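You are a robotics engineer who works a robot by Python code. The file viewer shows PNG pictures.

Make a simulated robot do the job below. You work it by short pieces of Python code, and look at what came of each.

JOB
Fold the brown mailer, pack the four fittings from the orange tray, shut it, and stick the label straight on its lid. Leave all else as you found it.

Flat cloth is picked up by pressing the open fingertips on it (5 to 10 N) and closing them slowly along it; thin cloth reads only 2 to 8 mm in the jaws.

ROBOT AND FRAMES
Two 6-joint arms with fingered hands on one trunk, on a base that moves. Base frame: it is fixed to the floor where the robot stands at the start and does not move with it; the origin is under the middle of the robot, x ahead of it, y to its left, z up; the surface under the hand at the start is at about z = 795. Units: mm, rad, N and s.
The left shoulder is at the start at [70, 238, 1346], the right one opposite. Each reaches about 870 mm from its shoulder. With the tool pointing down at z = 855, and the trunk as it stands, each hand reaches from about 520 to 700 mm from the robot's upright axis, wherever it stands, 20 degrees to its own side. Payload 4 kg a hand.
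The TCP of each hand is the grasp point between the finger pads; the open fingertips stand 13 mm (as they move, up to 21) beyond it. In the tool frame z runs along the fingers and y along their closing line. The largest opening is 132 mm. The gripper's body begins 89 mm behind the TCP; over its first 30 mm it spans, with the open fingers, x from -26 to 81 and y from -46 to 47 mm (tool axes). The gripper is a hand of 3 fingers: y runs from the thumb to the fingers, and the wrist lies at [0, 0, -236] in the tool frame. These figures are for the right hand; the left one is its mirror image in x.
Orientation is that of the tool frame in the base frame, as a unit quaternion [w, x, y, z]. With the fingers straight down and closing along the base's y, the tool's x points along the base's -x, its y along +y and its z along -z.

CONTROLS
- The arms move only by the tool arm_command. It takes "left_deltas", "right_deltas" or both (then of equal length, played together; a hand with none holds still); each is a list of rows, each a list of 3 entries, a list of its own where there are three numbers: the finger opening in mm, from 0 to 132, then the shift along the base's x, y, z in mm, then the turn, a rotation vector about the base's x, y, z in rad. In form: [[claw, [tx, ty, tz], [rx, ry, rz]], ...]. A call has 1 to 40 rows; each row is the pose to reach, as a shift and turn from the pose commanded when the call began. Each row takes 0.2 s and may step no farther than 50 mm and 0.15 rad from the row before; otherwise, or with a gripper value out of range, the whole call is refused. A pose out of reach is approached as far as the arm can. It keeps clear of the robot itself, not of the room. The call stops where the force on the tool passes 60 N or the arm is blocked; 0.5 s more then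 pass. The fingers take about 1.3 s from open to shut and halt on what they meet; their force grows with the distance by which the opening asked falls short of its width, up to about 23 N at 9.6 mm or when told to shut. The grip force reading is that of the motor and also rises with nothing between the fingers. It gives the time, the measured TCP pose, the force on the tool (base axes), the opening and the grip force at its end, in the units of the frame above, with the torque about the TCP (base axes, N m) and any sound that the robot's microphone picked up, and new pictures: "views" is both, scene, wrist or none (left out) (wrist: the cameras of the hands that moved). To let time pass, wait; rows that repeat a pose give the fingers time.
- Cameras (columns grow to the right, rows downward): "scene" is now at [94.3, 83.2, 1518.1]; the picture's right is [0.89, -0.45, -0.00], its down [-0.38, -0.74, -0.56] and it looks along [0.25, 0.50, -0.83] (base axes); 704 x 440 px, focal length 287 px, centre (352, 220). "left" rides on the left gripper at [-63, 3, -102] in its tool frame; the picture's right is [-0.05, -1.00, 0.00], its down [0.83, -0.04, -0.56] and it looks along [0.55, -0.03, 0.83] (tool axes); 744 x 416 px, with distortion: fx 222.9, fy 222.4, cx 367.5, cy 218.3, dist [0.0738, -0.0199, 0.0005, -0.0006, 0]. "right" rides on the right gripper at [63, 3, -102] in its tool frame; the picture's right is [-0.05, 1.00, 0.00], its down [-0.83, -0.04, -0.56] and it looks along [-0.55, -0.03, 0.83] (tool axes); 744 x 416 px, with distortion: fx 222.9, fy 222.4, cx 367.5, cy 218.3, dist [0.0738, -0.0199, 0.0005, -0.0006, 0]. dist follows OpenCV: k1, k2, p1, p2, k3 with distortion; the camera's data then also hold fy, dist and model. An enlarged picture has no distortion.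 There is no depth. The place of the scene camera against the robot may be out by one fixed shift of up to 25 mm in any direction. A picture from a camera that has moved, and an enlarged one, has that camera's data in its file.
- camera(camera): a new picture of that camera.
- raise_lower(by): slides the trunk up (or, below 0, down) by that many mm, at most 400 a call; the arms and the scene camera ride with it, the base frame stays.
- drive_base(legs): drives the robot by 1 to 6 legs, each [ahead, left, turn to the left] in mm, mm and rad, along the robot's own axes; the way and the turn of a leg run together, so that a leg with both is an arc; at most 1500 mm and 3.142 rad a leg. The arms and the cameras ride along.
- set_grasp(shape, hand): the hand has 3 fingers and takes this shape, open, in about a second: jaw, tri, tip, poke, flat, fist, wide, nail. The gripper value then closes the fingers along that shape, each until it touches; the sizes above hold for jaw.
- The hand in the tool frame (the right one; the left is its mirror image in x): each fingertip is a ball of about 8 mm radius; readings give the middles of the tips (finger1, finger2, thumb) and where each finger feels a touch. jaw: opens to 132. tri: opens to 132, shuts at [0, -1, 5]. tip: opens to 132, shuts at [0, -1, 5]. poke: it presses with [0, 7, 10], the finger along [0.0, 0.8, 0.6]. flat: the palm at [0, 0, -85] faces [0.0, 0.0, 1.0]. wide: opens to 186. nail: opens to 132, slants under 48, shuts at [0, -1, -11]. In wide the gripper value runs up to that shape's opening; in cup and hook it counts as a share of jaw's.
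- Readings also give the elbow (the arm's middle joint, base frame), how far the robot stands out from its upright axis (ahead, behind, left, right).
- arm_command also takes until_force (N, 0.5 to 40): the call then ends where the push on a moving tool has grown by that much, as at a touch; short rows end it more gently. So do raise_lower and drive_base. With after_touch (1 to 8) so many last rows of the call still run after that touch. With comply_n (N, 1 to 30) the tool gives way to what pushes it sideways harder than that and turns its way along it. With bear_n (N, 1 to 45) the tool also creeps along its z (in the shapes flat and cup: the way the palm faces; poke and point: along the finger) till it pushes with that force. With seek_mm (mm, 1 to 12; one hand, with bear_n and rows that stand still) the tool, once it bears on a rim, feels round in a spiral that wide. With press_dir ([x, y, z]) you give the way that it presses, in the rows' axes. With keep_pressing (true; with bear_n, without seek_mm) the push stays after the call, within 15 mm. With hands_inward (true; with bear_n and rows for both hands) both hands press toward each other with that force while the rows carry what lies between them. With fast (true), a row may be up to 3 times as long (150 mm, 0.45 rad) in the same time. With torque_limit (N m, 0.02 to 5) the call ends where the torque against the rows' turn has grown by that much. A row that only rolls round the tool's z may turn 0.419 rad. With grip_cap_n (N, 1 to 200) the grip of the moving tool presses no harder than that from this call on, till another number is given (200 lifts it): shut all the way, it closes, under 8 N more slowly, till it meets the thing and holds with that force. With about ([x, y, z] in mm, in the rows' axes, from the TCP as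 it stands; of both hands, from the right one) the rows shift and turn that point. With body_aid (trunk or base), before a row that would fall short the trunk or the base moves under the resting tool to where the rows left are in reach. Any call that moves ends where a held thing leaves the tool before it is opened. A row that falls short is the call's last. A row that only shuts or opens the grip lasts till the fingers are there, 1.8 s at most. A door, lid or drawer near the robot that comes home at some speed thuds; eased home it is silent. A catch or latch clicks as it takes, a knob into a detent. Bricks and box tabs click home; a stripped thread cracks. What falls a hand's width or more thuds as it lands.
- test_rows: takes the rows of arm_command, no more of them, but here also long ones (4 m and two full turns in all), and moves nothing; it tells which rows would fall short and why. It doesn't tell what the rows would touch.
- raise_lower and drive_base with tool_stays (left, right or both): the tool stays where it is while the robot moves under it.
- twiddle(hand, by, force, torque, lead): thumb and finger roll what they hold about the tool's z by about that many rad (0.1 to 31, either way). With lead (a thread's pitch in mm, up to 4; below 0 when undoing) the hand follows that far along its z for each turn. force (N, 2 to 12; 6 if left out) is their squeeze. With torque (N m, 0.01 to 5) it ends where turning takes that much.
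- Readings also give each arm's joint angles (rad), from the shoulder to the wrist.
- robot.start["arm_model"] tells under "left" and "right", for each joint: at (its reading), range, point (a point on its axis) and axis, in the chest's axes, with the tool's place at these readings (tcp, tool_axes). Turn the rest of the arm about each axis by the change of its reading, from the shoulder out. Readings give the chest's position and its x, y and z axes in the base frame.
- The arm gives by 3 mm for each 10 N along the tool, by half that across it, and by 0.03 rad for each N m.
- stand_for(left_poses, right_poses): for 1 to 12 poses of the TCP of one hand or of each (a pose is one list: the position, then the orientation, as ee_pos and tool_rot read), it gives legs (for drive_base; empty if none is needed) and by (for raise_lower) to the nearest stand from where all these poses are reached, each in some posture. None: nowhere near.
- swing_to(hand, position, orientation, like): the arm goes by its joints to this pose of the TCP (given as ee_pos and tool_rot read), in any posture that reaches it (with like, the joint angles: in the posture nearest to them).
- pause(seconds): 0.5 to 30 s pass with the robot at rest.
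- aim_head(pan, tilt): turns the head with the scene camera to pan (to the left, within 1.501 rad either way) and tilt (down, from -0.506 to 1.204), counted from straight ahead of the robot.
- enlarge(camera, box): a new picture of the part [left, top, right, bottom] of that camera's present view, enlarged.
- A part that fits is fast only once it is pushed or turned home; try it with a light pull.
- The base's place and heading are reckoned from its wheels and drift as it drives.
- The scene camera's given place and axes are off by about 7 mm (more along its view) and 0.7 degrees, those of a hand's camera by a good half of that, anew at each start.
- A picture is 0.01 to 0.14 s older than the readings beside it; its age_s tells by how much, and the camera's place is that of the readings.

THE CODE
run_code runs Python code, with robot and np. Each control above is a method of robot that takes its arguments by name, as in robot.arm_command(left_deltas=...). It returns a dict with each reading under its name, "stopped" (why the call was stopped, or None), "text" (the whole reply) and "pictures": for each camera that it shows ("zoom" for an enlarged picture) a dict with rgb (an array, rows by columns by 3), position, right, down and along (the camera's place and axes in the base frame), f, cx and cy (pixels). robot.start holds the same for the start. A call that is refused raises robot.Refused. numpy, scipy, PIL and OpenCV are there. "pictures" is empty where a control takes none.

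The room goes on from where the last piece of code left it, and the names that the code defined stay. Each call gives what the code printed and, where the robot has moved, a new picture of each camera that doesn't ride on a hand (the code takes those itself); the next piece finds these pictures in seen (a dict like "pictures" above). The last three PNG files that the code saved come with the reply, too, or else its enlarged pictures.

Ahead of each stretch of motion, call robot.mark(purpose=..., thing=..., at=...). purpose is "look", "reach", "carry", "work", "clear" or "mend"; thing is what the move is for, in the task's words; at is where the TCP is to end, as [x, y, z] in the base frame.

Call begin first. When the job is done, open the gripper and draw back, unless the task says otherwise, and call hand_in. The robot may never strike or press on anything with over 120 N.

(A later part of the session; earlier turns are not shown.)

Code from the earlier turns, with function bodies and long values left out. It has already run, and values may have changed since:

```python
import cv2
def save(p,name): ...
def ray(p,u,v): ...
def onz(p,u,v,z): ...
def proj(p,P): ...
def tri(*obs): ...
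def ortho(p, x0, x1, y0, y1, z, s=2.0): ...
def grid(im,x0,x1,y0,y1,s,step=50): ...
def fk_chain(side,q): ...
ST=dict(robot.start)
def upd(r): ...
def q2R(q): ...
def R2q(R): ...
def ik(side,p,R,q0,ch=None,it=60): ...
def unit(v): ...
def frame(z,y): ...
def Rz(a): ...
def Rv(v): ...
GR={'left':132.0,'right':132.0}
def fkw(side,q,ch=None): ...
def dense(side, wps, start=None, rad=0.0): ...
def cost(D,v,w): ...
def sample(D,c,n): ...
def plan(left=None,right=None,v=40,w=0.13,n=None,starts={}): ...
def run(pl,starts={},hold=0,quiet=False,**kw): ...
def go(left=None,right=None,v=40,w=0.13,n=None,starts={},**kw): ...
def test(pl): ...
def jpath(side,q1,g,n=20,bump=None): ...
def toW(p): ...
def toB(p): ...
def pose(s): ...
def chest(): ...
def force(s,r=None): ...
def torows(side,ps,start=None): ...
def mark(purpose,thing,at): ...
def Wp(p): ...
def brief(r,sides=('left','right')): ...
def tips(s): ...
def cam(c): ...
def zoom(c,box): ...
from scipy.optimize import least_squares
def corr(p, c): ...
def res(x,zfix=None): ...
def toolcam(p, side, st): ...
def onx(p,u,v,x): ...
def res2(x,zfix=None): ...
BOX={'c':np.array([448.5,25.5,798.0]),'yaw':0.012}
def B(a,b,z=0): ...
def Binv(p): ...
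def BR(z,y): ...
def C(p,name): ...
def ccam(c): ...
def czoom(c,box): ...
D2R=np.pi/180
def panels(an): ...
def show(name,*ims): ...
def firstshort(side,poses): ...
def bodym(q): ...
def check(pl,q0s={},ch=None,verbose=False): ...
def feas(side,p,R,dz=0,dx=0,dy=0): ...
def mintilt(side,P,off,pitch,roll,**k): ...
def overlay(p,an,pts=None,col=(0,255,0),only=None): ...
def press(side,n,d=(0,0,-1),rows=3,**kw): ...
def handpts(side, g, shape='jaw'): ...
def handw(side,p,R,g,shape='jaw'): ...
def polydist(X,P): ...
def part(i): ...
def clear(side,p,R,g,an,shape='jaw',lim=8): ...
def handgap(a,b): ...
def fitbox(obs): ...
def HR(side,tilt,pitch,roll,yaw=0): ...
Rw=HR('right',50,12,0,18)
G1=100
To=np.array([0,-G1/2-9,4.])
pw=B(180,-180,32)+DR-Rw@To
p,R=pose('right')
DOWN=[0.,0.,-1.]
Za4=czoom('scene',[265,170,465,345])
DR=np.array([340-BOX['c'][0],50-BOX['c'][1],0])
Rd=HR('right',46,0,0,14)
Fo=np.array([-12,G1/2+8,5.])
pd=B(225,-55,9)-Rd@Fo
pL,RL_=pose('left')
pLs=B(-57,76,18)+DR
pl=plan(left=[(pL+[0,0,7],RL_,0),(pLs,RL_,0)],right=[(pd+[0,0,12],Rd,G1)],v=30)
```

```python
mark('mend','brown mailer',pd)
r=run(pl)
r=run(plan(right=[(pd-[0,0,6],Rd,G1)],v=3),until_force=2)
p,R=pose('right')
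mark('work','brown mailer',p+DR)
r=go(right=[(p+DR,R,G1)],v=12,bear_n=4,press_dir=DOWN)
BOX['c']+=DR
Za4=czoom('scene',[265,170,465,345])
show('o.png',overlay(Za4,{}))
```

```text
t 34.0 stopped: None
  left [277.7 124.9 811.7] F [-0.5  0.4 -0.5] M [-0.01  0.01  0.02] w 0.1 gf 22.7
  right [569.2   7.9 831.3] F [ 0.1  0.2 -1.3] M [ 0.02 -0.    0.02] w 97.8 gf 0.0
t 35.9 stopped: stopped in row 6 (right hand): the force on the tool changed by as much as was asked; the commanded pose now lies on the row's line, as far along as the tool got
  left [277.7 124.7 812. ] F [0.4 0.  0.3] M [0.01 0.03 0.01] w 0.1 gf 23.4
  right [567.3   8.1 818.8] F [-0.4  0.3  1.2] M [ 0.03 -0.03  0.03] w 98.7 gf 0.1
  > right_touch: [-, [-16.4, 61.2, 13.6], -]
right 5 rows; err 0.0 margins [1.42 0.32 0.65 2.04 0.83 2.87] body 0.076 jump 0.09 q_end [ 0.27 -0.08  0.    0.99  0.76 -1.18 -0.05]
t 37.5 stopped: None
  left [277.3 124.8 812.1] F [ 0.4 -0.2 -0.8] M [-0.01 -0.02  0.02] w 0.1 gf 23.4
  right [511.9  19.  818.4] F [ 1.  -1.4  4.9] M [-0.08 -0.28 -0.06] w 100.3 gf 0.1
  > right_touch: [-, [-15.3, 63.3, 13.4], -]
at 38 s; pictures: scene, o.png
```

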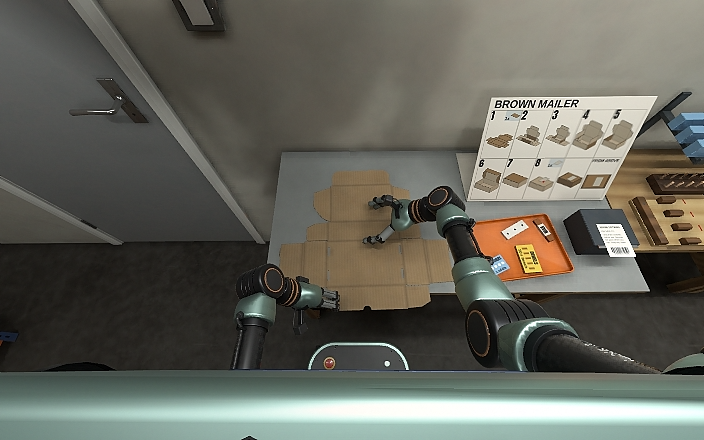

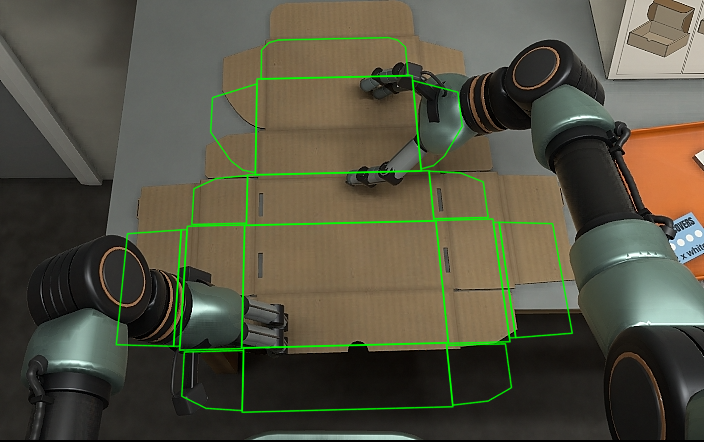

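```python
fitbox([(Za4,576,280,(-60,-237,0)),(Za4,439.5,199,(35,-100.5,0)),(Za4,446,260,(-35,-100.5,0)),(Za4,357,352,(-128.5,0,0)),(Za4,261,204,(35,100.5,0)),(Za4,260.5,265,(-35,100.5,0))])
def thumb(g): return np.array([0,-g/2-9,4.3])
Rh=HR('right',44,12,0,6);ph=B(15,-30,10)-Rh@thumb(G1)
GL=70;Rf=HR('left',36,25,0,0)
def wallpt(th,r,off,b,hinge=-66.5,sg=-1):
    t=th*D2R;return B(hinge+sg*(r*np.cos(t)+off*np.sin(t)),b,r*np.sin(t)-off*np.cos(t))
pL,RL_=pose('left');p,R=pose('right')
t0=B(-128.5-20,62,22);t1=B(-128.5-19,62,-16);t2=wallpt(0,54,16,62)
lw=[(pL+[-5,5,22],None,10),(t0-Rf@thumb(GL),Rf,GL),(t1-Rf@thumb(GL),Rf,GL)]
rw=[(p+[-5,0,8],None,G1),(ph+[0,0,8],Rh,G1)]
pl=plan(left=lw,right=rw,v=30);check(pl);test(pl)
for (a,b) in zip(pl['left'],pl['right']): print(clear('left',*a,{}),clear('right',*b,{}),handgap(a,b))
for th in(0,30,60,90,120,135):
    q=wallpt(th,52,10,62)-Rf@thumb(GL);print(th,feas('left',q,Rf),clear('left',q,Rf,GL,{'F':th}),handgap((q,Rf,GL),(ph,Rh,G1)),clear('right',ph,Rh,G1,{'F':th}))
```

```text
{'c': array([395.86,  38.62, 798.  ]), 'yaw': 0.03065561281518655} 1.5375204901200732
   left 10 [283.1  101.68 841.26] [-0.62 -0.19  0.    1.91  0.62 -1.05 -0.59] 0.0 -0.027
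   left 11 [284.07  99.75 832.98] [-0.63 -0.2   0.    1.88  0.62 -1.   -0.53] 0.0 -0.04
   left 12 [284.84  99.78 803.75] [-0.58 -0.17  0.    1.76  0.67 -0.93 -0.58] 0.0 -0.014
left 13 rows; err 0.0 margins [0.53 0.2  0.61 2.19 0.54 1.37] body -0.04 jump 0.12 q_end [-0.58 -0.17  0.    1.76  0.67 -0.93 -0.58]
right 13 rows; err 0.0 margins [1.21 0.32 0.99 2.1  0.79 2.78] body 0.075 jump 0.04 q_end [ 0.06 -0.07  0.    1.31  0.73 -1.22 -0.23]
left hand would fall short: row 10, 11, 12, 13 (row 10: the arm would meet the robot's body; short by 2.0 mm and 0.087 rad; the last pose is in reach with the trunk moved by 50.0 mm; with body_aid the robot looks for a place from which the rows are in reach)
left fingertips at the last pose, as now bent (base frame): [[271.0, 557.0, 808.0], [272.0, 577.0, 795.0], [267.0, 567.0, 802.0]]
right fingertips at the last pose, as now bent (base frame): [[517.0, 532.0, 846.0], [522.0, 515.0, 829.0], [407.0, 507.0, 815.0]]
{} {'lid': (4.2, 'f2tip'), 'table': (7.4, 'f2tip')} 166.6
{} {} 159.4
{} {} 153.2
{} {} 147.4
{} {} 142.0
{} {} 136.8
{} {} 131.6
{} {} 127.2
{} {} 123.6
{} {} 118.0
{} {} 113.5
{} {} 108.8
{'base': (5.0, 'f1tip'), 'F': (5.1, 'f1tip')} {} 104.3
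0 (np.False_, array([-0.51, -0.17,  0.  ,  1.74,  0.64, -0.97, -0.52])) {'F': (-8.9, 'thmid')} 87.5 {'base': (0.9, 'thtip'), 'table': (4.1, 'thtip')}
30 (np.False_, array([-0.54, -0.19,  0.  ,  1.85,  0.6 , -1.04, -0.48])) {'F': (-2.3, 'thtip')} 94.7 {'base': (0.9, 'thtip'), 'table': (4.1, 'thtip')}
60 (np.False_, array([-0.51, -0.2 ,  0.  ,  1.91,  0.56, -1.11, -0.42])) {'F': (-0.2, 'thtip')} 99.2 {'base': (0.9, 'thtip'), 'table': (4.1, 'thtip')}
90 (np.False_, array([-0.45, -0.2 ,  0.  ,  1.91,  0.54, -1.15, -0.37])) {'F': (-0.2, 'thtip')} 101.8 {'base': (0.9, 'thtip'), 'table': (4.1, 'thtip')}
120 (np.False_, array([-0.36, -0.18,  0.  ,  1.84,  0.54, -1.16, -0.34])) {'F': (0.1, 'thtip')} 100.7 {'base': (0.9, 'thtip'), 'table': (4.1, 'thtip')}
135 (np.False_, array([-0.32, -0.17,  0.  ,  1.79,  0.54, -1.15, -0.34])) {'F': (0.3, 'thtip')} 94.8 {'base': (0.9, 'thtip'), 'table': (4.1, 'thtip')}
at 40 s; pictures: scene
```

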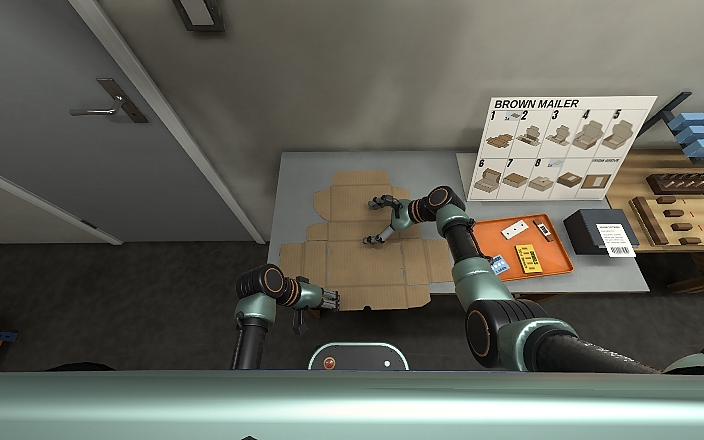

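```python
Rf=HR('left',39,28,0,0);bF=72
t0=B(-128.5-20,bF,22);t1=B(-128.5-19,bF,-15)
lw=[(pL+[-5,8,22],None,10),(t0-Rf@thumb(GL),Rf,GL),(t1-Rf@thumb(GL),Rf,GL)]
mark('reach','brown mailer front wall',lw[-1][0])
r=go(left=lw,right=rw,v=30)
mark('work','brown mailer base',ph)
r=run(plan(right=[(ph-[0,0,8],Rh,G1)],v=3),until_force=2)
r=press('right',12,keep_pressing=True)
print(tips('right'),Binv(tips('left')))
show('o.png',overlay(ccam('left'),{},tips('left')),overlay(ccam('right'),{},tips('right')))
```

```text
left 13 rows; err 0.0 margins [0.52 0.28 0.63 2.03 0.54 1.36] body 0.041 jump 0.12 q_end [-0.59 -0.1   0.    1.74  0.83 -0.9  -0.67]
right 13 rows; err 0.0 margins [1.21 0.32 0.99 2.1  0.79 2.78] body 0.075 jump 0.04 q_end [ 0.06 -0.07  0.    1.31  0.73 -1.22 -0.23]
t 43.9 stopped: None
  left [284.9 108.9 807.9] F [-1.3 -0.3  0.1] M [-0.01  0.01 -0.01] w 69.4 gf 0.1
  right [466.4   1.7 829.1] F [0.  0.2 0. ] M [ 0.04 -0.04  0.  ] w 98.6 gf 0.1
t 45.2 stopped: stopped in row 4 (right hand): the force on the tool changed by as much as was asked; the commanded pose now lies on the row's line, as far along as the tool got
  left [285.  108.9 807.8] F [0.7 0.7 0.9] M [-0.   -0.02  0.02] w 69.4 gf 0.0
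  right [468.    3.2 824. ] F [ 0.1 -1.  -0.1] M [-0.02  0.01  0.02] w 98.5 gf 0.0
  > right_touch: [-, -, [-4.9, -67.0, 13.3]]
t 46.0 stopped: None
  left [284.1 108.6 807.1] F [0.5 0.1 1.3] M [ 0.01 -0.02 -0.01] w 69.4 gf 0.0
  right [469.2   3.5 824. ] F [ 0.5 -1.2 11.9] M [0.09 0.69 0.11] w 99.2 gf 0.1
  > left_mean force: [0.0, 0.34, 0.05]
  > right_mean force: [0.16, -1.2, 8.65]
  > right_touch: [-, -, [-5.4, -64.7, 12.7]]
[[526.02  12.37 839.53]
 [528.09  -6.06 823.05]
 [411.69  10.86 810.06]] [[ -73.96   61.16   31.9 ]
 [ -67.31   79.61   19.31]
 [-146.86   69.91  -14.13]]
at 46 s; pictures: scene, o.png
```

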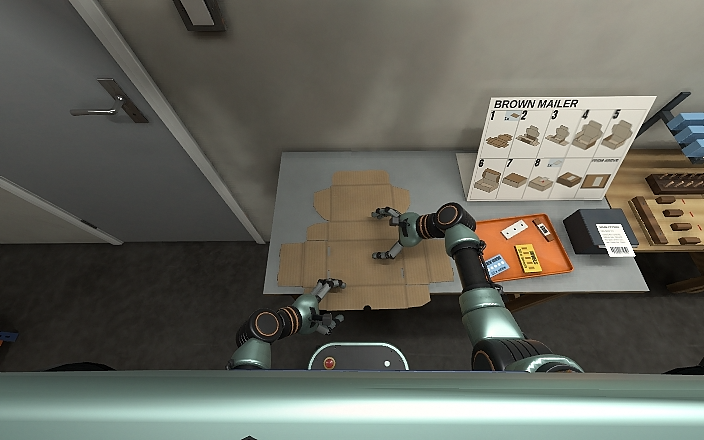

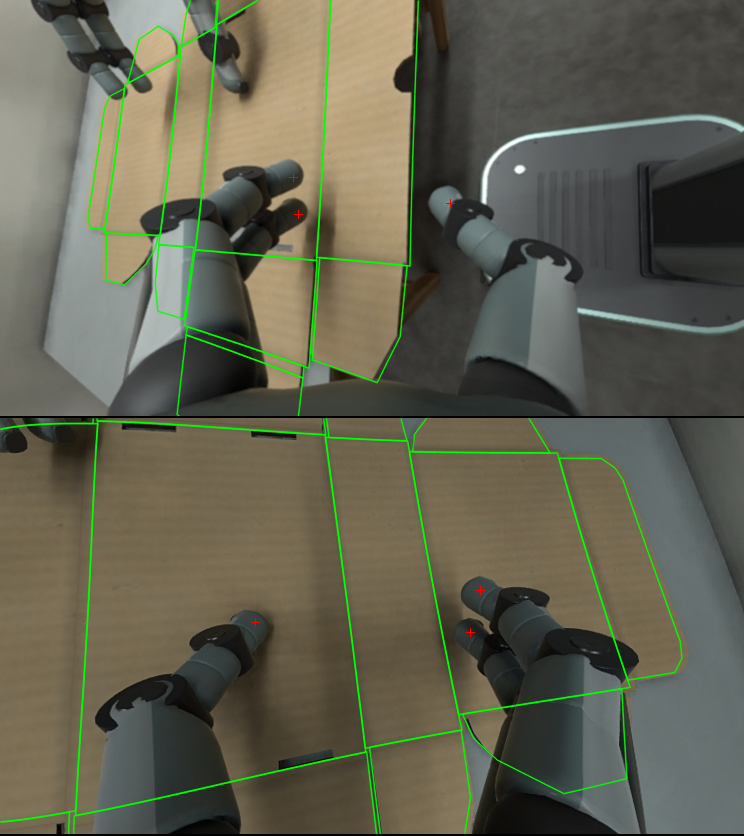

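```python
arc=[(0,58,14),(12,57,12),(25,55,10),(40,53,10)]+[(t,51,9.5) for t in(55,70,85,100,112,125)]
lw=[(wallpt(t,r_,o,bF)-Rf@thumb(GL),Rf,GL) for t,r_,o in arc]
mark('work','brown mailer front wall',lw[-1][0])
r=go(left=lw,v=12,hold=3)
print(Binv(tips('left')))
an={'F':125}
show('o.png',overlay(czoom('scene',[280,200,460,320]),an),overlay(ccam('left'),an,tips('left')),overlay(ccam('right'),an,tips('right')))
```

```text
left 12 rows; err 0.0 margins [0.6  0.28 0.62 2.05 0.9  2.35] body 0.043 jump 0.05 q_end [-0.36 -0.1   0.    1.81  0.68 -1.1  -0.41]
t 49.5 stopped: None
  left [385.8 113.  871.2] F [-3.9  1.5  2.4] M [ 0.02  0.1  -0.04] w 68.2 gf 0.0
  right [471.5   4.3 823.4] F [4.9 0.5 9.8] M [ 0.1   0.54 -0.13] w 99.3 gf 0.1
  > left_mean force: [-3.61, -0.56, 1.27]
  > left_touch: [-, -, [2.7, -38.1, 9.0]]
  > right_mean force: [4.29, 2.02, 11.65]
  > right_touch: [-, -, [-5.5, -65.1, 13.5]]
[[ 27.98  62.42  95.83]
 [ 34.58  80.87  83.2 ]
 [-43.63  71.33  50.08]]
at 49 s; pictures: scene, o.png
```

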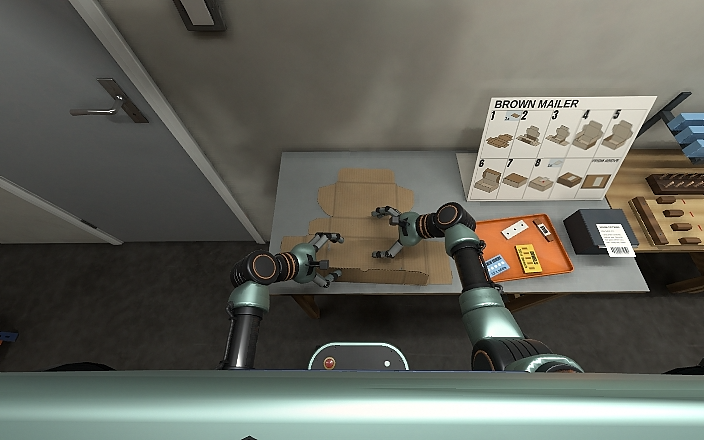

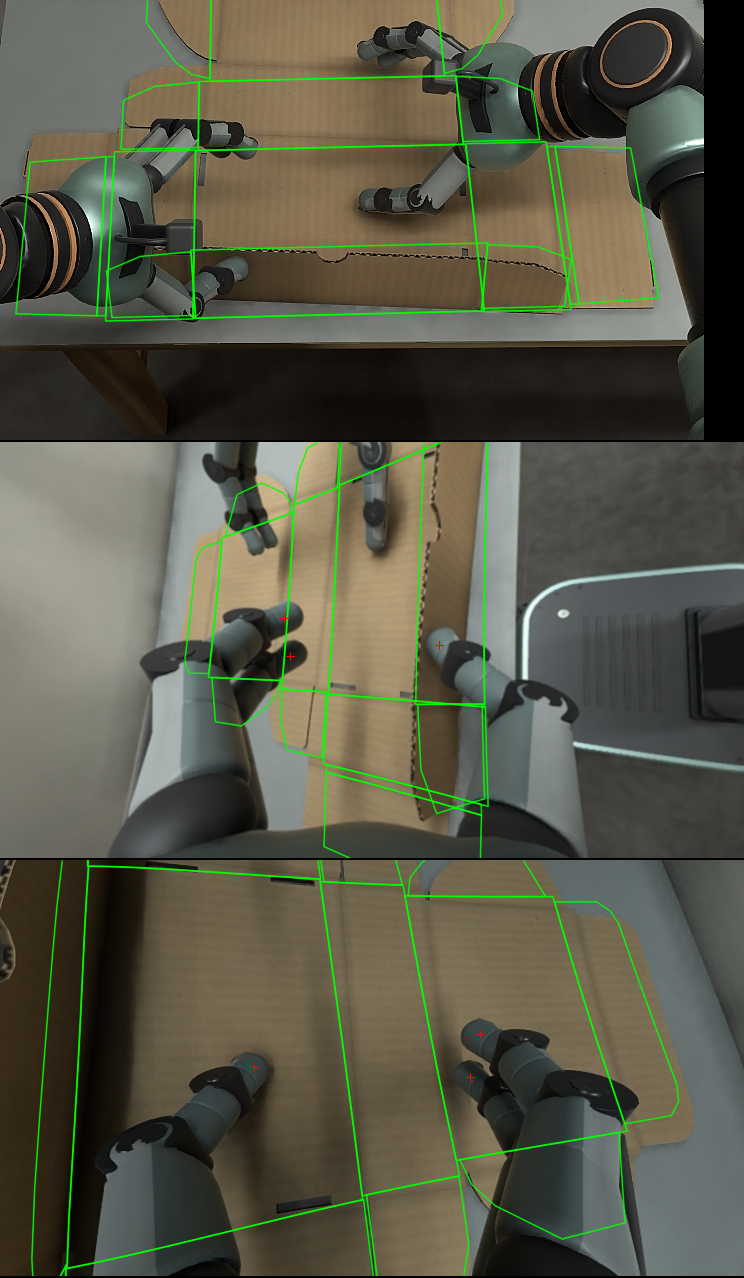

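```python
def xforms(an):
    g=lambda k:an.get(k,0)*D2R
    I=(np.eye(3),np.zeros(3));T={'base':I}
    def hinge(T_,p,d,ang):
        Rr=Rv(np.cross(d,[0,0,1.])*ang);p=np.r_[p,0.];return (T_[0]@Rr,T_[0]@(p-Rr@p)+T_[1])
    T['F']=hinge(I,(-66.5,0),(-1,0,0),g('F'));T['K']=hinge(I,(66.5,0),(1,0,0),g('K'))
    T['lid']=hinge(T['K'],(127.5,0),(1,0,0),g('lid'));T['T']=hinge(T['lid'],(256,0),(1,0,0),g('T'))
    for s,n in((1,'L'),(-1,'R')):
        T['eF'+n]=hinge(T['F'],(0,s*105),(0,s,0),g('eF'+n));T['eK'+n]=hinge(T['K'],(0,s*105),(0,s,0),g('eK'+n))
        T['d'+n]=hinge(T['lid'],(0,s*96),(0,s,0),g('d'+n));T['o'+n]=hinge(I,(0,s*107),(0,s,0),g('o'+n))
        T['s'+n]=hinge(T['o'+n],(0,s*171),(0,s,0),g('s'+n));T['i'+n]=hinge(T['s'+n],(0,s*177.5),(0,s,0),g('i'+n))
    return T
def PP(an,name,a,b,z=0):
    T=xforms(an)[name];return B(*(T[0]@np.array([a,b,z],float)+T[1]))
AN={}
def fit(obs,keys=(),box=True):
    def f(x):
        if box: BOX['c'][:2]=x[:2];BOX['yaw']=float(x[2])/100
        for k,v in zip(keys,x[3:]):AN[k]=float(v)
        r=[]
        for p,u,v,n,a,b in obs:
            o,d=ray(p,u,v);e=PP(AN,n,a,b)-o;r+=list(e-d*(e@d))
        return np.array(r+[1e-3*(xx-x0) for xx,x0 in zip(x,X0_)])
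    X0_=np.r_[BOX['c'][:2],BOX['yaw']*100,[AN.get(k,0) for k in keys]]
    s=least_squares(f,X0_);f(s.x)
    print('box',BOX['c'],round(BOX['yaw'],3),{k:round(v) for k,v in AN.items()},'res',np.linalg.norm(s.fun[:3*len(obs)].reshape(-1,3),axis=1).round(1))
Z=czoom('scene',[280,200,460,320]);AN['F']=112
fit([(Z,203,168,'base',35,100.5),(Z,653,307,'iR',-60,-237),(Z,33,135,'iL',60,237),(Z,479,309,'F',-66.5,-105),(Z,316,252,'F',-128.5,11),(Z,347,254,'F',-128.5,-11),(Z,566,274,'eFR',-112,-166)],['F'])
show('o.png',overlay(Z,AN))
```

```text
box [404.07  40.79 798.  ] -0.031 {'F': 109} res [1.8 1.2 1.5 4.8 1.  1.5 1.3]
at 49 s; pictures: o.png
```

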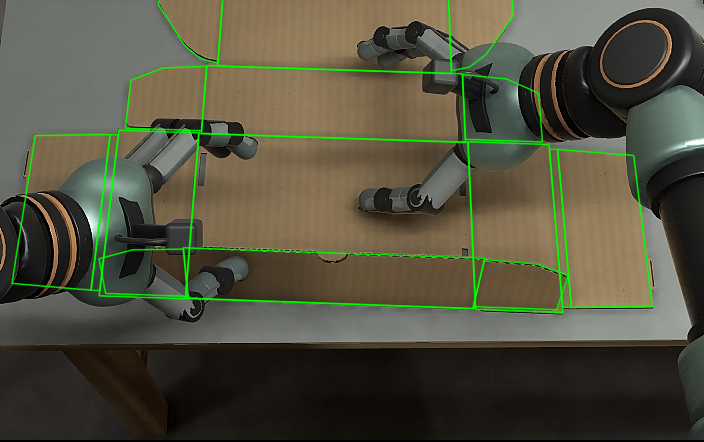

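```python
mark('clear','brown mailer front wall',wallpt(60,51,12,bF)-Rf@thumb(GL))
print(Binv(tips('left'))[2])
for t in(100,88):
    r=run(plan(left=[(wallpt(t,54,9.5,bF)-Rf@thumb(GL),Rf,GL)],v=10),hold=3)
    Z=czoom('scene',[280,200,460,320]);show(f'o{t}.png',overlay(Z,{'F':t}))
```

```text
[-56.06  66.1   50.08]
t 50.6 stopped: None
  left [378.1 118.2 876.3] F [-1.6 -0.8 -0.2] M [0.   0.06 0.02] w 70.2 gf 0.0
  right [471.8   4.2 823.7] F [ 4.7  0.1 12.8] M [0.12 0.58 0.  ] w 99.9 gf 0.1
  > left_mean force: [-2.17, -1.62, -0.31]
  > left_touch: [-, -, [2.2, -38.5, 6.6]]
  > right_mean force: [4.5, 0.67, 11.49]
  > right_touch: [-, -, [-5.1, -66.3, 12.2]]
t 51.7 stopped: None
  left [365.8 119.6 873.7] F [-1.9  0.2  0.5] M [0.02 0.06 0.02] w 69.3 gf 0.1
  right [471.4   4.4 823.5] F [ 4.6 -0.3 11.6] M [ 0.06  0.52 -0.03] w 99.9 gf 0.1
  > left_mean force: [-1.69, -1.45, 0.39]
  > left_touch: [-, -, [2.3, -36.9, 7.1]]
  > right_mean force: [4.4, 0.86, 11.22]
  > right_touch: [-, -, [-5.3, -65.5, 12.6]]
at 52 s; pictures: scene, o100.png, o88.png
```

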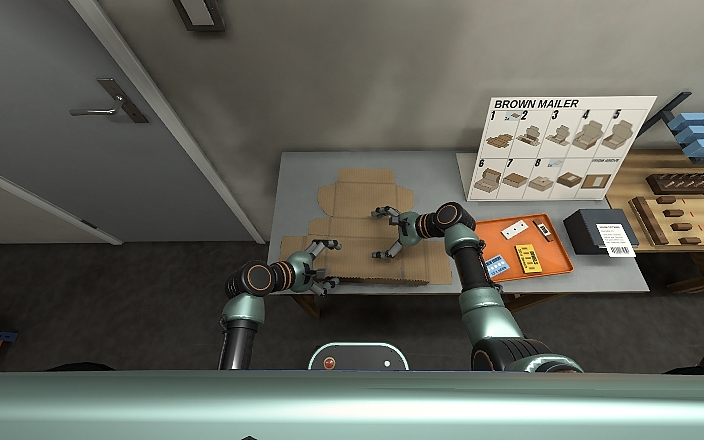

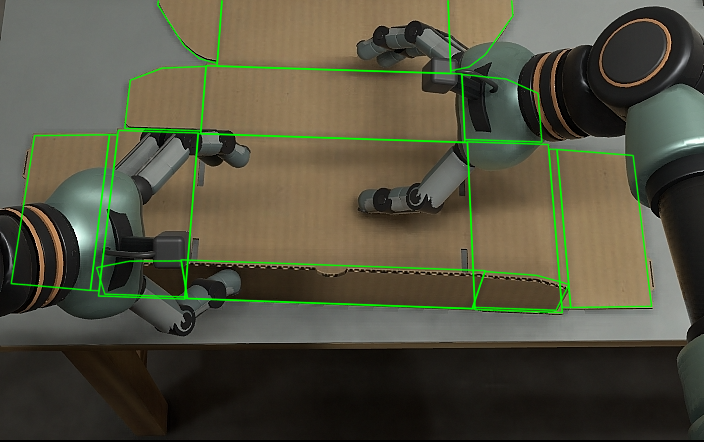

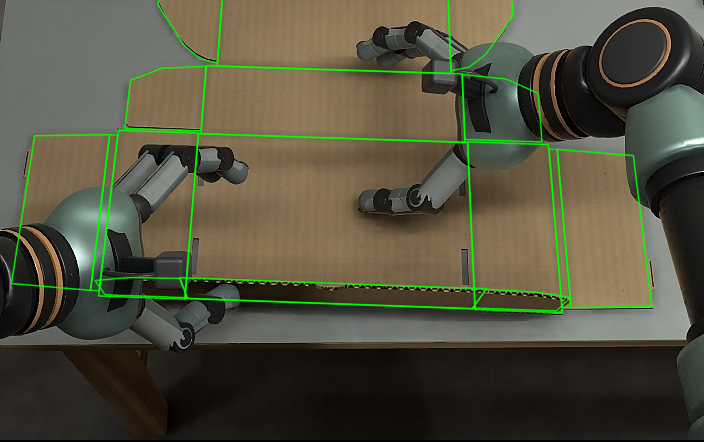

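```python
r=go(left=[(wallpt(t,56,o,bF)-Rf@thumb(GL),Rf,GL) for t,o in((75,10),(60,11),(45,12))],v=12,hold=3)
Z=czoom('scene',[280,200,460,320]);show('o.png',overlay(Z,{'F':45}),overlay(ccam('left'),{'F':45}))
```

```text
left 4 rows; err 0.0 margins [0.63 0.32 0.62 2.11 0.91 2.51] body 0.079 jump 0.03 q_end [-0.52 -0.08  0.    1.86  0.75 -1.03 -0.49]
t 53.2 stopped: None
  left [331.1 119.3 853.6] F [ 0.6 -0.6  0.2] M [-0.01 -0.04 -0.01] w 69.0 gf 0.0
  right [471.4   4.4 823.4] F [ 3.3 -0.5 11.5] M [0.14 0.59 0.  ] w 99.9 gf 0.0
  > left_mean force: [-0.28, 0.0, 0.18]
  > right_mean force: [4.19, 0.72, 11.46]
  > right_touch: [-, -, [-5.5, -65.1, 13.8]]
at 53 s; pictures: scene, o.png
```

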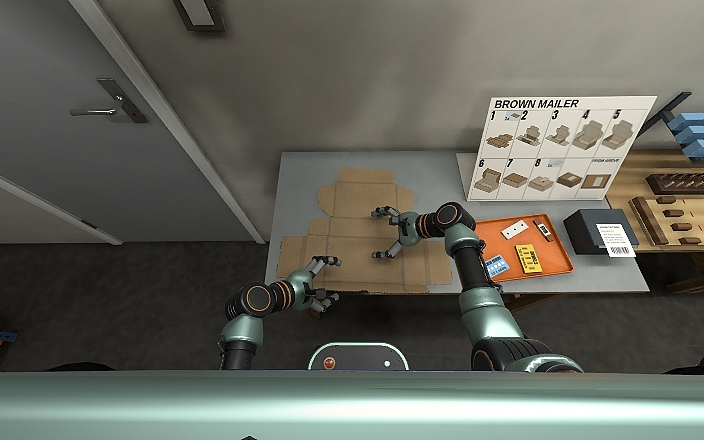

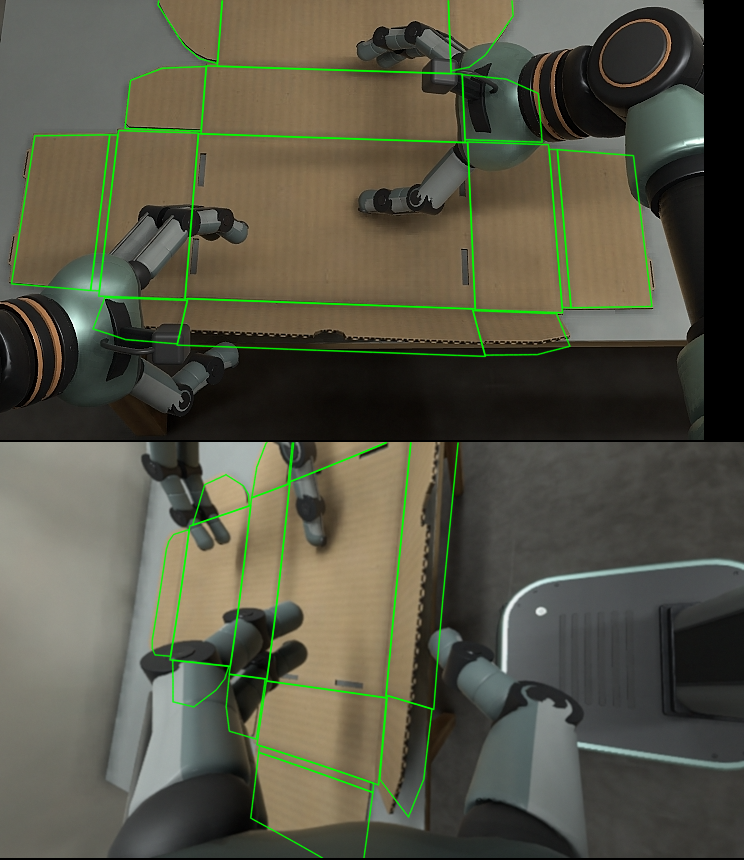

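```python
mark('work','brown mailer base',pose('right')[0])
r=press('right',20,keep_pressing=True)
bF=62
lw=[(wallpt(t,r_,9.5,bF)-Rf@thumb(GL),Rf,GL) for t,r_ in((56,52),(70,51),(85,51),(100,51),(115,51),(130,51),(143,51),(155,51))]
Rf2=HR('left',41,20,0,0)
lw=[(wallpt(t,51,9.5,bF)-Rf2@thumb(GL),Rf2,GL) for t in(58,70,85,100,115,130,143,155)]
mark('work','brown mailer front wall',lw[-1][0])
pl=plan(left=lw,v=8,w=0.06);print(check(pl),handgap(lw[-1],(*pose('right'),G1)),clear('right',*pose('right'),G1,{'F':155}))
r=run(pl,until_force=8,hold=2)
print(Binv(tips('left'))[2])
Z=czoom('scene',[280,200,460,320]);show('o.png',overlay(Z,{'F':155}),overlay(ccam('left'),{'F':155}))
```

```text
t 54.1 stopped: None
  left [329.9 119.7 853.6] F [ 0.2  0.1 -0.1] M [-0.01  0.01  0.01] w 69.0 gf 0.2
  right [471.6   3.8 823. ] F [ 3.7 -3.2 20.2] M [0.16 1.13 0.05] w 100.0 gf 0.0
  > left_mean force: [0.11, -0.21, 0.28]
  > right_mean force: [4.14, -0.43, 18.43]
  > right_touch: [-, -, [-5.1, -65.5, 13.0]]
left 14 rows; err 0.0 margins [0.69 0.32 0.67 2.13 0.73 2.55] body 0.082 jump 0.07 q_end [-0.13 -0.07  0.    1.56  0.72 -1.23 -0.35]
True 83.9 {'base': (2.0, 'thtip'), 'F': (4.4, 'thmid'), 'table': (5.2, 'thtip')}
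t 58.8 stopped: stopped in row 14 (left hand): the force on the tool changed by as much as was asked; the commanded pose now lies on the row's line, as far along as the tool got
  left [409.8 105.  853.6] F [-5.6 -0.3  0.9] M [-0.03  0.18 -0.05] w 68.9 gf 0.0
  right [471.7   3.9 823.1] F [ 3.  -0.8 20. ] M [0.17 1.12 0.03] w 99.8 gf 0.0
  > left_touch: [-, -, [4.8, -42.9, 11.4]]
  > right_touch: [-, -, [-5.0, -65.9, 12.7]]
[-37.33  61.43  38.18]
at 59 s; pictures: scene, o.png
```

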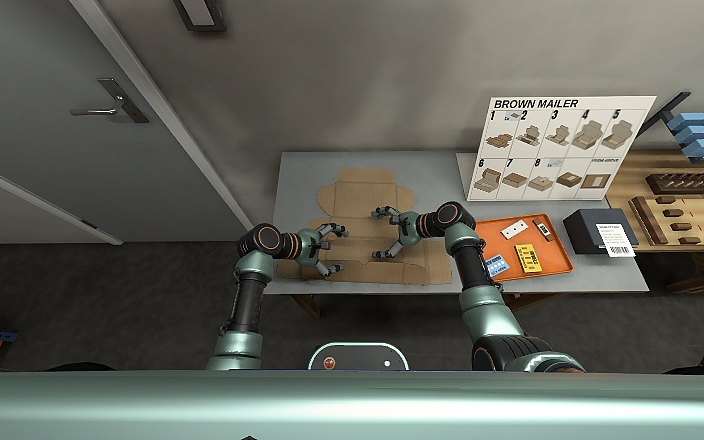

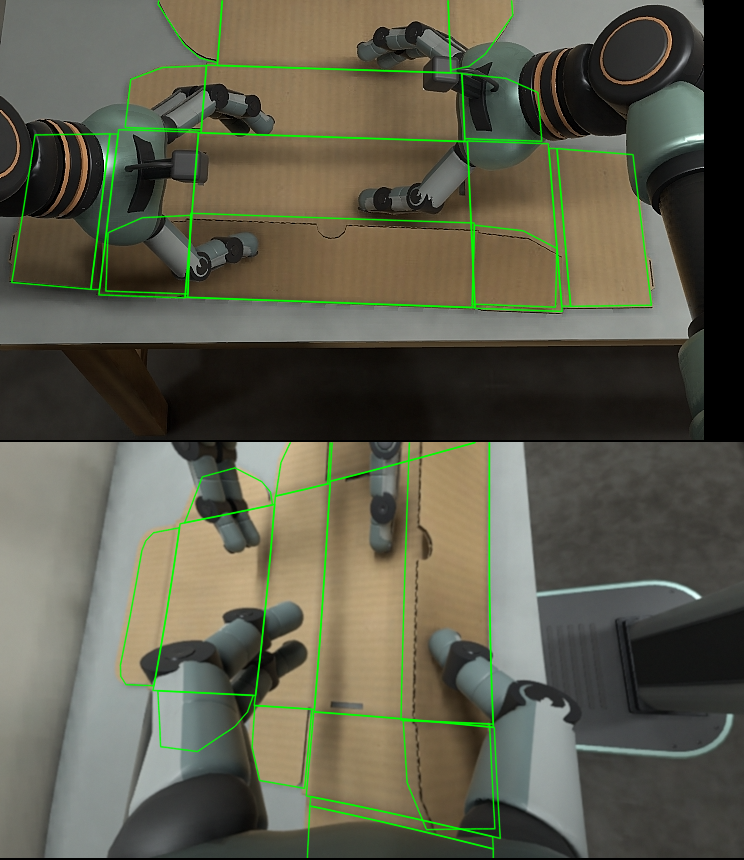

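```python
fit([(Z,203,168,'base',35,100.5),(Z,653,307,'iR',-60,-237),(Z,33,135,'iL',60,237),(Z,317,223,'F',-128.5,11),(Z,346,224,'F',-128.5,-11),(Z,557,255,'eFR',-112,-166)],['F'])
lw=[(wallpt(t,52,11,bF)-Rf2@thumb(GL),Rf2,GL) for t in(130,115,100,85,70,60)]
mark('clear','brown mailer front wall',lw[-1][0])
r=go(left=lw,v=16,hold=2)
Z=czoom('scene',[280,200,460,320]);show('o.png',overlay(Z,{'F':80}),overlay(ccam('left'),{'F':80}))
```

```text
box [403.26  41.44 798.  ] -0.035 {'F': 141} res [1.5 2.1 1.1 0.6 0.3 1.8]
left 5 rows; err 0.0 margins [0.78 0.33 0.72 2.14 0.73 2.63] body 0.085 jump 0.06 q_end [-0.38 -0.07  0.    1.8   0.72 -1.23 -0.38]
t 61.2 stopped: None
  left [348.5 109.7 856.5] F [0.5 0.8 0.9] M [ 0.01 -0.03 -0.01] w 69.0 gf 0.1
  right [472.    3.4 822.1] F [ 3.  -1.7 20.7] M [0.17 1.19 0.03] w 99.8 gf 0.0
  > left_mean force: [0.1, -0.06, -0.39]
  > right_mean force: [3.26, -0.56, 20.48]
  > right_touch: [-, -, [-5.3, -64.8, 13.3]]
at 61 s; pictures: scene, o.png
```

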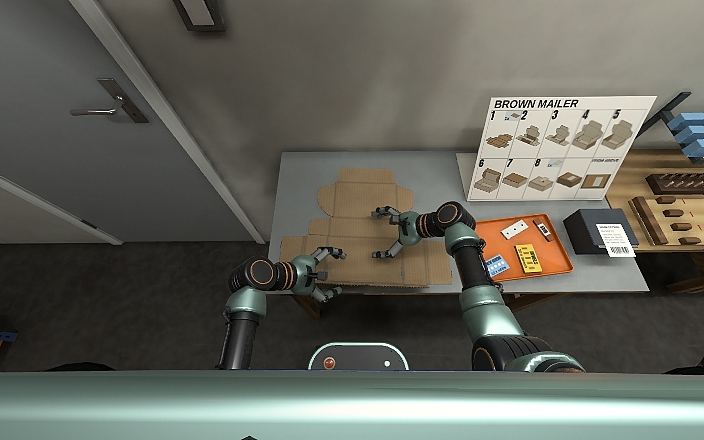

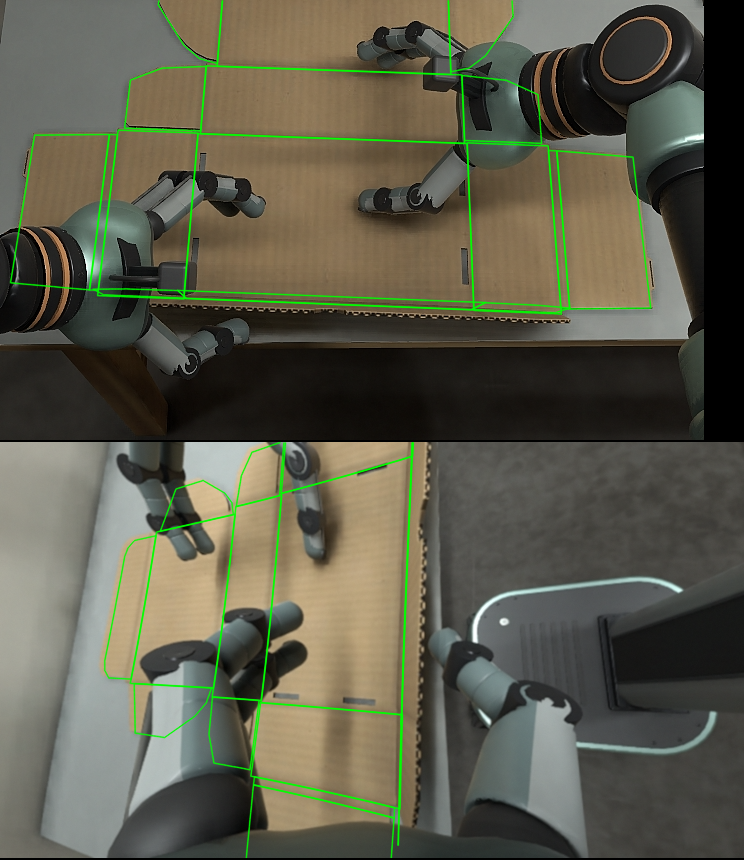

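```python
fit([(Z,203,168,'base',35,100.5),(Z,653,307,'iR',-60,-237),(Z,33,135,'iL',60,237),(Z,195,256,'base',-35,100.5),(Z,465,266.5,'base',-35,-100.5),(Z,570,321,'eFR',-112,-166),(Z,480,319,'F',-128.5,-105)],['F'])
old=(BOX['c'].copy(),BOX['yaw'])
BOX['c'][:2]=[338,48];BOX['yaw']=0.011
def kpt(th,r,off,b): return wallpt(th,r,off,b,66.5,1)
for dz in(0,-50):
  for tilt,yaw,g in((65,0,132),(65,10,132),(62,14,132),(60,10,110)):
    R=HR('right',tilt,6,0,yaw);p=B(102,-82,11)-R@thumb(g)
    print(dz,tilt,yaw,g,feas('right',p,R,dz=dz),clear('right',p,R,g,{'K':45,'F':69}))
  for t in(41,45):
    R=HR('left',t,20,0,0);print('left',t,feas('left',wallpt(69,45,0,62)+[2,0,-18],R,dz=dz),feas('left',wallpt(69,45,0,62),R,dz=dz))
BOX['c'],BOX['yaw']=old[0].copy(),old[1]
```

```text
box [403.95  41.56 798.  ] -0.035 {'F': 69} res [1.2 2.1 1.3 0.3 1.6 0.7 3.3]
0 65 0 132 (np.False_, array([ 0.71,  0.09,  0.  ,  0.03,  1.29, -1.31, -0.9 ])) {'K': (-1.1, 'thmid'), 'eKR': (-4.5, 'thprox'), 'dR': (-0.6, 'cam'), 'table': (5.0, 'thtip')}
0 65 10 132 (np.True_, array([ 0.51,  0.11,  0.  ,  0.36,  1.4 , -1.24, -0.75])) {'K': (-4.1, 'thmid'), 'eKR': (-10.7, 'thprox'), 'table': (5.0, 'thtip')}
0 62 14 132 (np.True_, array([ 0.33,  0.11,  0.  ,  0.71,  1.34, -1.18, -0.53])) {'K': (-6.1, 'thmid'), 'eKR': (-11.1, 'thmid'), 'table': (5.0, 'thtip')}
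0 60 10 110 (np.True_, array([ 0.32,  0.1 ,  0.  ,  0.74,  1.26, -1.22, -0.52])) {'K': (-6.9, 'thmid'), 'eKR': (-11.3, 'thmid'), 'table': (5.0, 'thtip')}
left 41 (np.True_, array([-0.61, -0.09,  0.  ,  1.82,  0.78, -1.06, -0.52])) (np.True_, array([-0.64, -0.09,  0.  ,  1.9 ,  0.76, -1.1 , -0.49]))
left 45 (np.True_, array([-0.59, -0.04,  0.  ,  1.77,  0.9 , -1.08, -0.56])) (np.True_, array([-0.62, -0.04,  0.  ,  1.85,  0.88, -1.11, -0.52]))
-50 65 0 132 (np.True_, array([ 0.48,  0.1 ,  0.  ,  0.61,  1.26, -1.43, -0.57])) {'K': (-1.1, 'thmid'), 'eKR': (-4.5, 'thprox'), 'dR': (-0.6, 'cam'), 'table': (5.0, 'thtip')}
-50 65 10 132 (np.True_, array([ 0.29,  0.13,  0.  ,  0.9 ,  1.33, -1.31, -0.41])) {'K': (-4.1, 'thmid'), 'eKR': (-10.7, 'thprox'), 'table': (5.0, 'thtip')}
-50 62 14 132 (np.True_, array([ 0.21,  0.13,  0.  ,  1.05,  1.28, -1.24, -0.3 ])) {'K': (-6.1, 'thmid'), 'eKR': (-11.1, 'thmid'), 'table': (5.0, 'thtip')}
-50 60 10 110 (np.True_, array([ 0.21,  0.12,  0.  ,  1.07,  1.21, -1.29, -0.29])) {'K': (-6.9, 'thmid'), 'eKR': (-11.3, 'thmid'), 'table': (5.0, 'thtip')}
left 41 (np.True_, array([-0.67, -0.11,  0.  ,  2.02,  0.72, -1.17, -0.43])) (np.True_, array([-0.7 , -0.12,  0.  ,  2.08,  0.7 , -1.21, -0.4 ]))
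left 45 (np.True_, array([-0.65, -0.05,  0.  ,  1.97,  0.84, -1.17, -0.45])) (np.True_, array([-0.67, -0.05,  0.  ,  2.04,  0.82, -1.2 , -0.42]))
at 61 s; pictures: none, as the robot has not moved
```

```python
Rp=HR('left',42,21,0,0);pp=wallpt(69,44,0,62)-Rp@np.array([0,0,4.5])
Rk=Rz(0.011-BOX['yaw'])@HR('right',65,6,0,0);tk=np.array([338+105,48-195,798+32.]);pk=tk-Rk@thumb(132)
p,R=pose('right')
mark('reach','brown mailer front wall',pp)
pl=plan(left=[(pp,Rp,45)],right=[(p+[0,-5,25],None,105),(pk+[0,0,60],Rk,132)],v=35);print(check(pl),clear('left',pp,Rp,45,AN),clear('left',pp,Rp,10,AN,lim=12))
r=run(pl)
mark('reach','brown mailer back wall',pk)
r=upd(robot.raise_lower(by=-60,tool_stays='left'));brief(r)
mark('reach','brown mailer front wall',pp)
r=go(left=[(pp,Rp,0)],n=1,grip_cap_n=20)
print(r['left_fingertips'],r.get('left_touch'))
Z=czoom('scene',[280,200,460,320]);show('o.png',overlay(Z,AN),overlay(ccam('left'),AN))
```

```text
left 6 rows; err 0.0 margins [0.73 0.33 0.72 2.09 0.79 2.55] body 0.087 jump 0.02 q_end [-0.43 -0.06  0.    1.77  0.77 -1.18 -0.45]
right 6 rows; err 0.0 margins [1.24 0.36 0.54 1.5  0.42 2.4 ] body 0.12 jump 0.28 q_end [ 0.53  0.3   0.    0.58  1.36 -1.59 -0.6 ]
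True {} {'F': (3.4, 'thtip')}
t 63.4 stopped: None
  left [322.1 108.6 841.8] F [ 0.  -0.4  0. ] M [-0.01 -0.01  0.  ] w 45.8 gf 0.0
  right [ 513.7 -149.7  889.6] F [-0.1 -0.5 -0.8] M [-0.01 -0.04  0.  ] w 131.6 gf 0.1
t 65.0 stopped: None
  left [322.2 108.7 842.1] F [ 0.4 -0.3 -0.7] M [-0.01  0.01  0.01] w 45.8 gf 0.0
  right [ 513.6 -150.2  830.5] F [ 0.3  0.5 -0.6] M [-0.03  0.04  0.01] w 131.6 gf 0.1
left 1 rows; err 0.0 margins [0.68 0.33 0.51 2.14 0.69 2.67] body 0.085 jump 0.01 q_end [-0.47 -0.08  0.    2.    0.72 -1.32 -0.33]
t 66.4 stopped: None
  left [323.2 109.5 841.7] F [-1.5  0.1  0. ] M [0. 0. 0.] w 18.4 gf 0.1
  right [ 513.7 -149.7  830.1] F [-0.  -0.7  0.8] M [-0.03  0.02  0.03] w 131.6 gf 0.0
[[-12.2, 16.2, 4.9], [12.4, 16.2, 5.4], [-0.6, -17.1, 4.0]] None
at 67 s; pictures: scene, o.png
```

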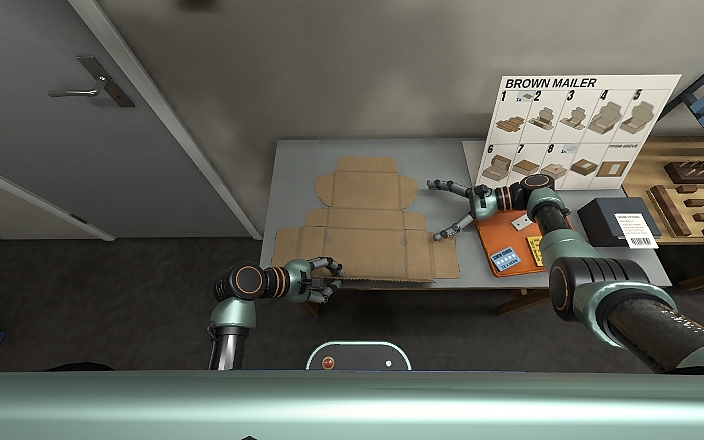

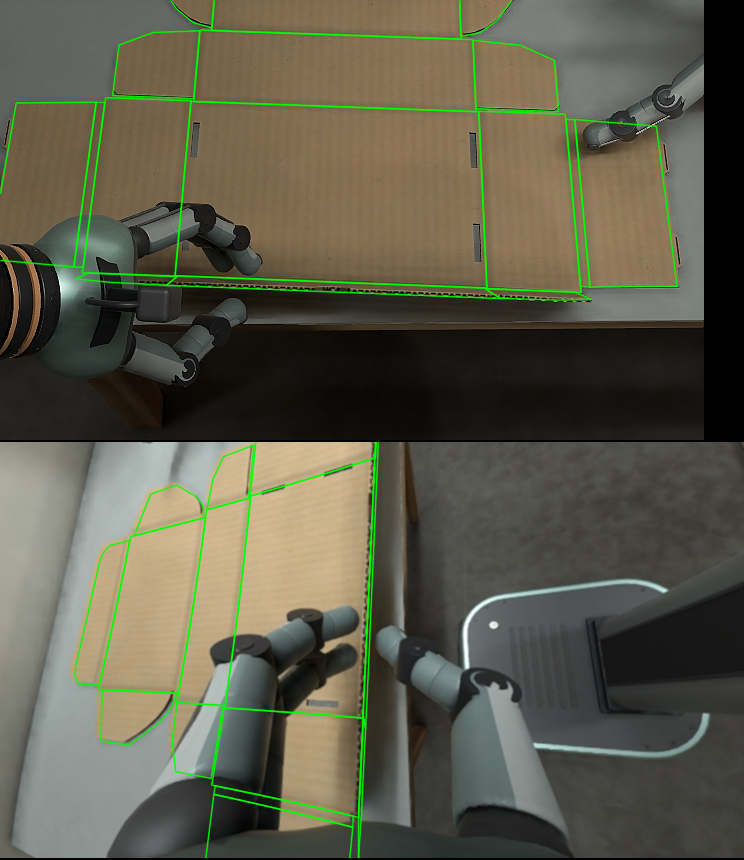

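```python
def grip(side,g,**kw):
    r=upd(robot.arm_command(**{side+'_deltas':[[float(g),[0,0,0],[0,0,0]]]},**kw));GR[side]=float(g);brief(r,[side]);return r
r=grip('left',0)
print(r['left_fingertips'])
p,R=pose('left');loc=Binv(p);dyaw=0.011-BOX['yaw']
BOX['c'][:2]=[338,48];BOX['yaw']=0.011
p1=B(*loc);R1=Rz(dyaw)@R
mark('work','brown mailer',p1)
r=go(left=[(p1,R1,0)],v=16)
Z=czoom('scene',[265,170,465,340]);show('o.png',overlay(Z,AN),overlay(ccam('left'),AN))
```

```text
t 67.8 stopped: None
  left [321.2 110.  842.7] F [ 0.5  0.2 -0.5] M [-0.02 -0.04  0.06] w 1.6 gf 19.6
  > left_mean force: [-0.04, 0.02, 0.09]
  > left_touch: [[-11.6, 2.2, 3.7], [12.4, 2.0, 4.9], [0.1, -0.9, 2.9]]
  > right_mean force: [0.03, -0.26, -0.09]
[[-12.0, 7.1, 4.0], [12.0, 6.9, 4.3], [0.4, -7.3, 2.9]]
left 5 rows; err 0.0 margins [0.43 0.31 0.38 2.12 0.71 2.6 ] body 0.07 jump 0.05 q_end [-0.72 -0.09  0.    2.13  0.74 -1.21 -0.4 ]
t 69.2 stopped: None
  left [251.6 113.2 841.9] F [ 0.2 -0.6  0.1] M [-0.01 -0.01  0.01] w 1.6 gf 19.8
  right [ 513.3 -149.9  830.3] F [ 0.7  0.3 -0.3] M [-0.01  0.02  0.01] w 131.6 gf 0.1
  > left_touch: [[-10.7, 1.7, 3.7], [11.6, 2.1, 4.7], [-0.4, -0.5, 2.8]]
at 69 s; pictures: scene, o.png
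```

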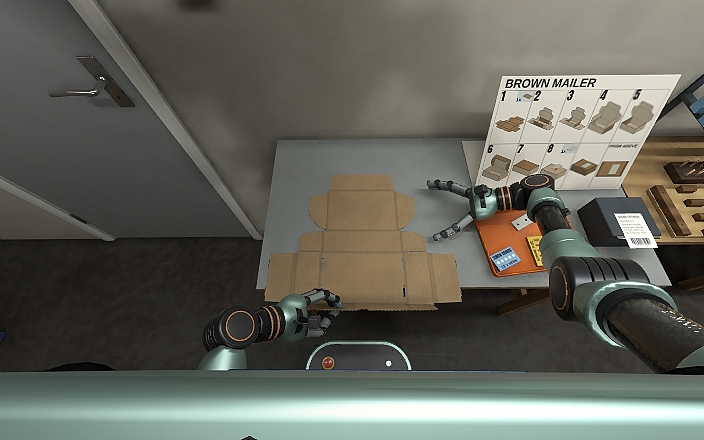

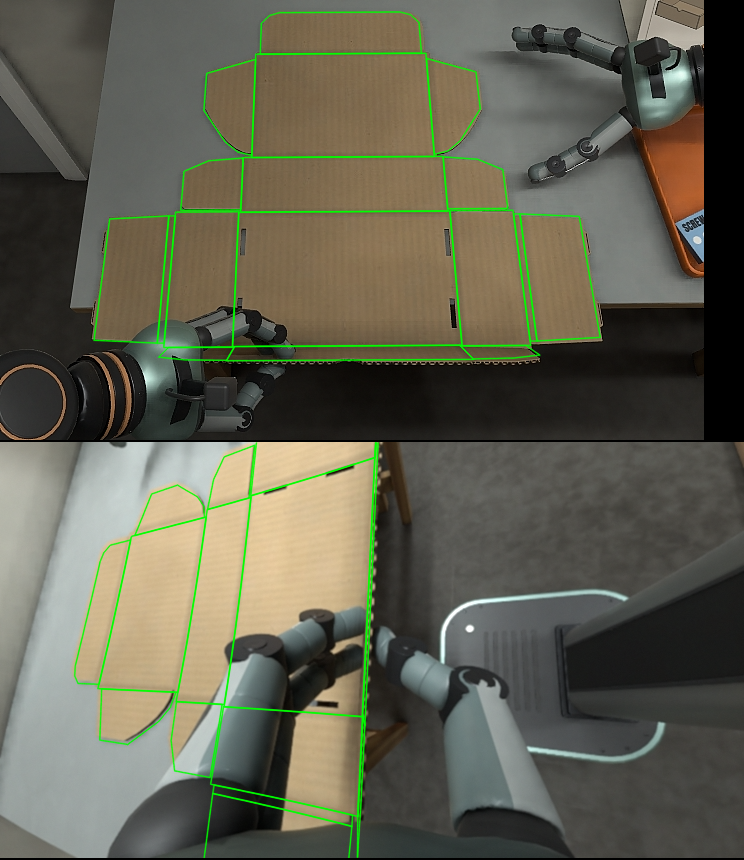

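```python
p,R=pose('left');pL_flat=(p.copy(),R.copy())
mark('work','brown mailer',p+[3,0,-18])
r=go(left=[(p+[0.5,0,-6],R,0),(p+[3.5,0,-18],R,0)],v=4,hold=2)
def tilted(an,phi):
    out={}
    for n,P in panels(an).items():
        Q=np.array([B(*q) for q in P])-[309,0,796];out[n]=Q@Rv([0,-phi*D2R,0]).T+[309,0,796]
    return out
def overlay2(p,polys,pts=None,col=(0,255,0)):
    im=p['rgb'].copy()
    for n,Q in polys.items():
        Q=np.concatenate([np.linspace(Q[i],Q[(i+1)%len(Q)],12) for i in range(len(Q))])
        d=Q-p['position'];ok=(d@p['along'])/np.linalg.norm(d,axis=1)>0.44
        uv=proj(p,Q);ok&=np.abs(uv).max(1)<4000
        for i in range(len(Q)-1):
            if ok[i] and ok[i+1]: cv2.line(im,tuple((uv[i]*8).astype(int)),tuple((uv[i+1]*8).astype(int)),col,1,cv2.LINE_AA,3)
    return im
Z=czoom('scene',[265,170,465,340]);Rc=ccam('right');T_=tilted({'F':95,'K':-10,'lid':-5},27)
show('o.png',overlay2(Z,T_),overlay2(Rc,T_),overlay2(ccam('left'),T_))
```

```text
left 5 rows; err 0.0 margins [0.43 0.32 0.41 2.09 0.82 2.57] body 0.081 jump 0.03 q_end [-0.69 -0.07  0.    2.05  0.78 -1.16 -0.43]
t 70.8 stopped: None
  left [255.8 113.6 824.4] F [-2.8  0.8  2.9] M [-0.02 -0.05 -0.03] w 2.1 gf 19.9
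  right [ 513.5 -149.6  830.3] F [0.7 0.7 0.6] M [ 0.    0.02 -0.01] w 131.6 gf 0.0
  > left_mean force: [-2.2, -0.04, 3.23]
  > left_touch: [[-10.0, 0.5, 3.5], [12.2, 1.9, 4.0], [0.2, -1.4, 2.7]]
  > right_mean force: [-0.05, -0.14, -0.22]
at 71 s; pictures: scene, o.png
```

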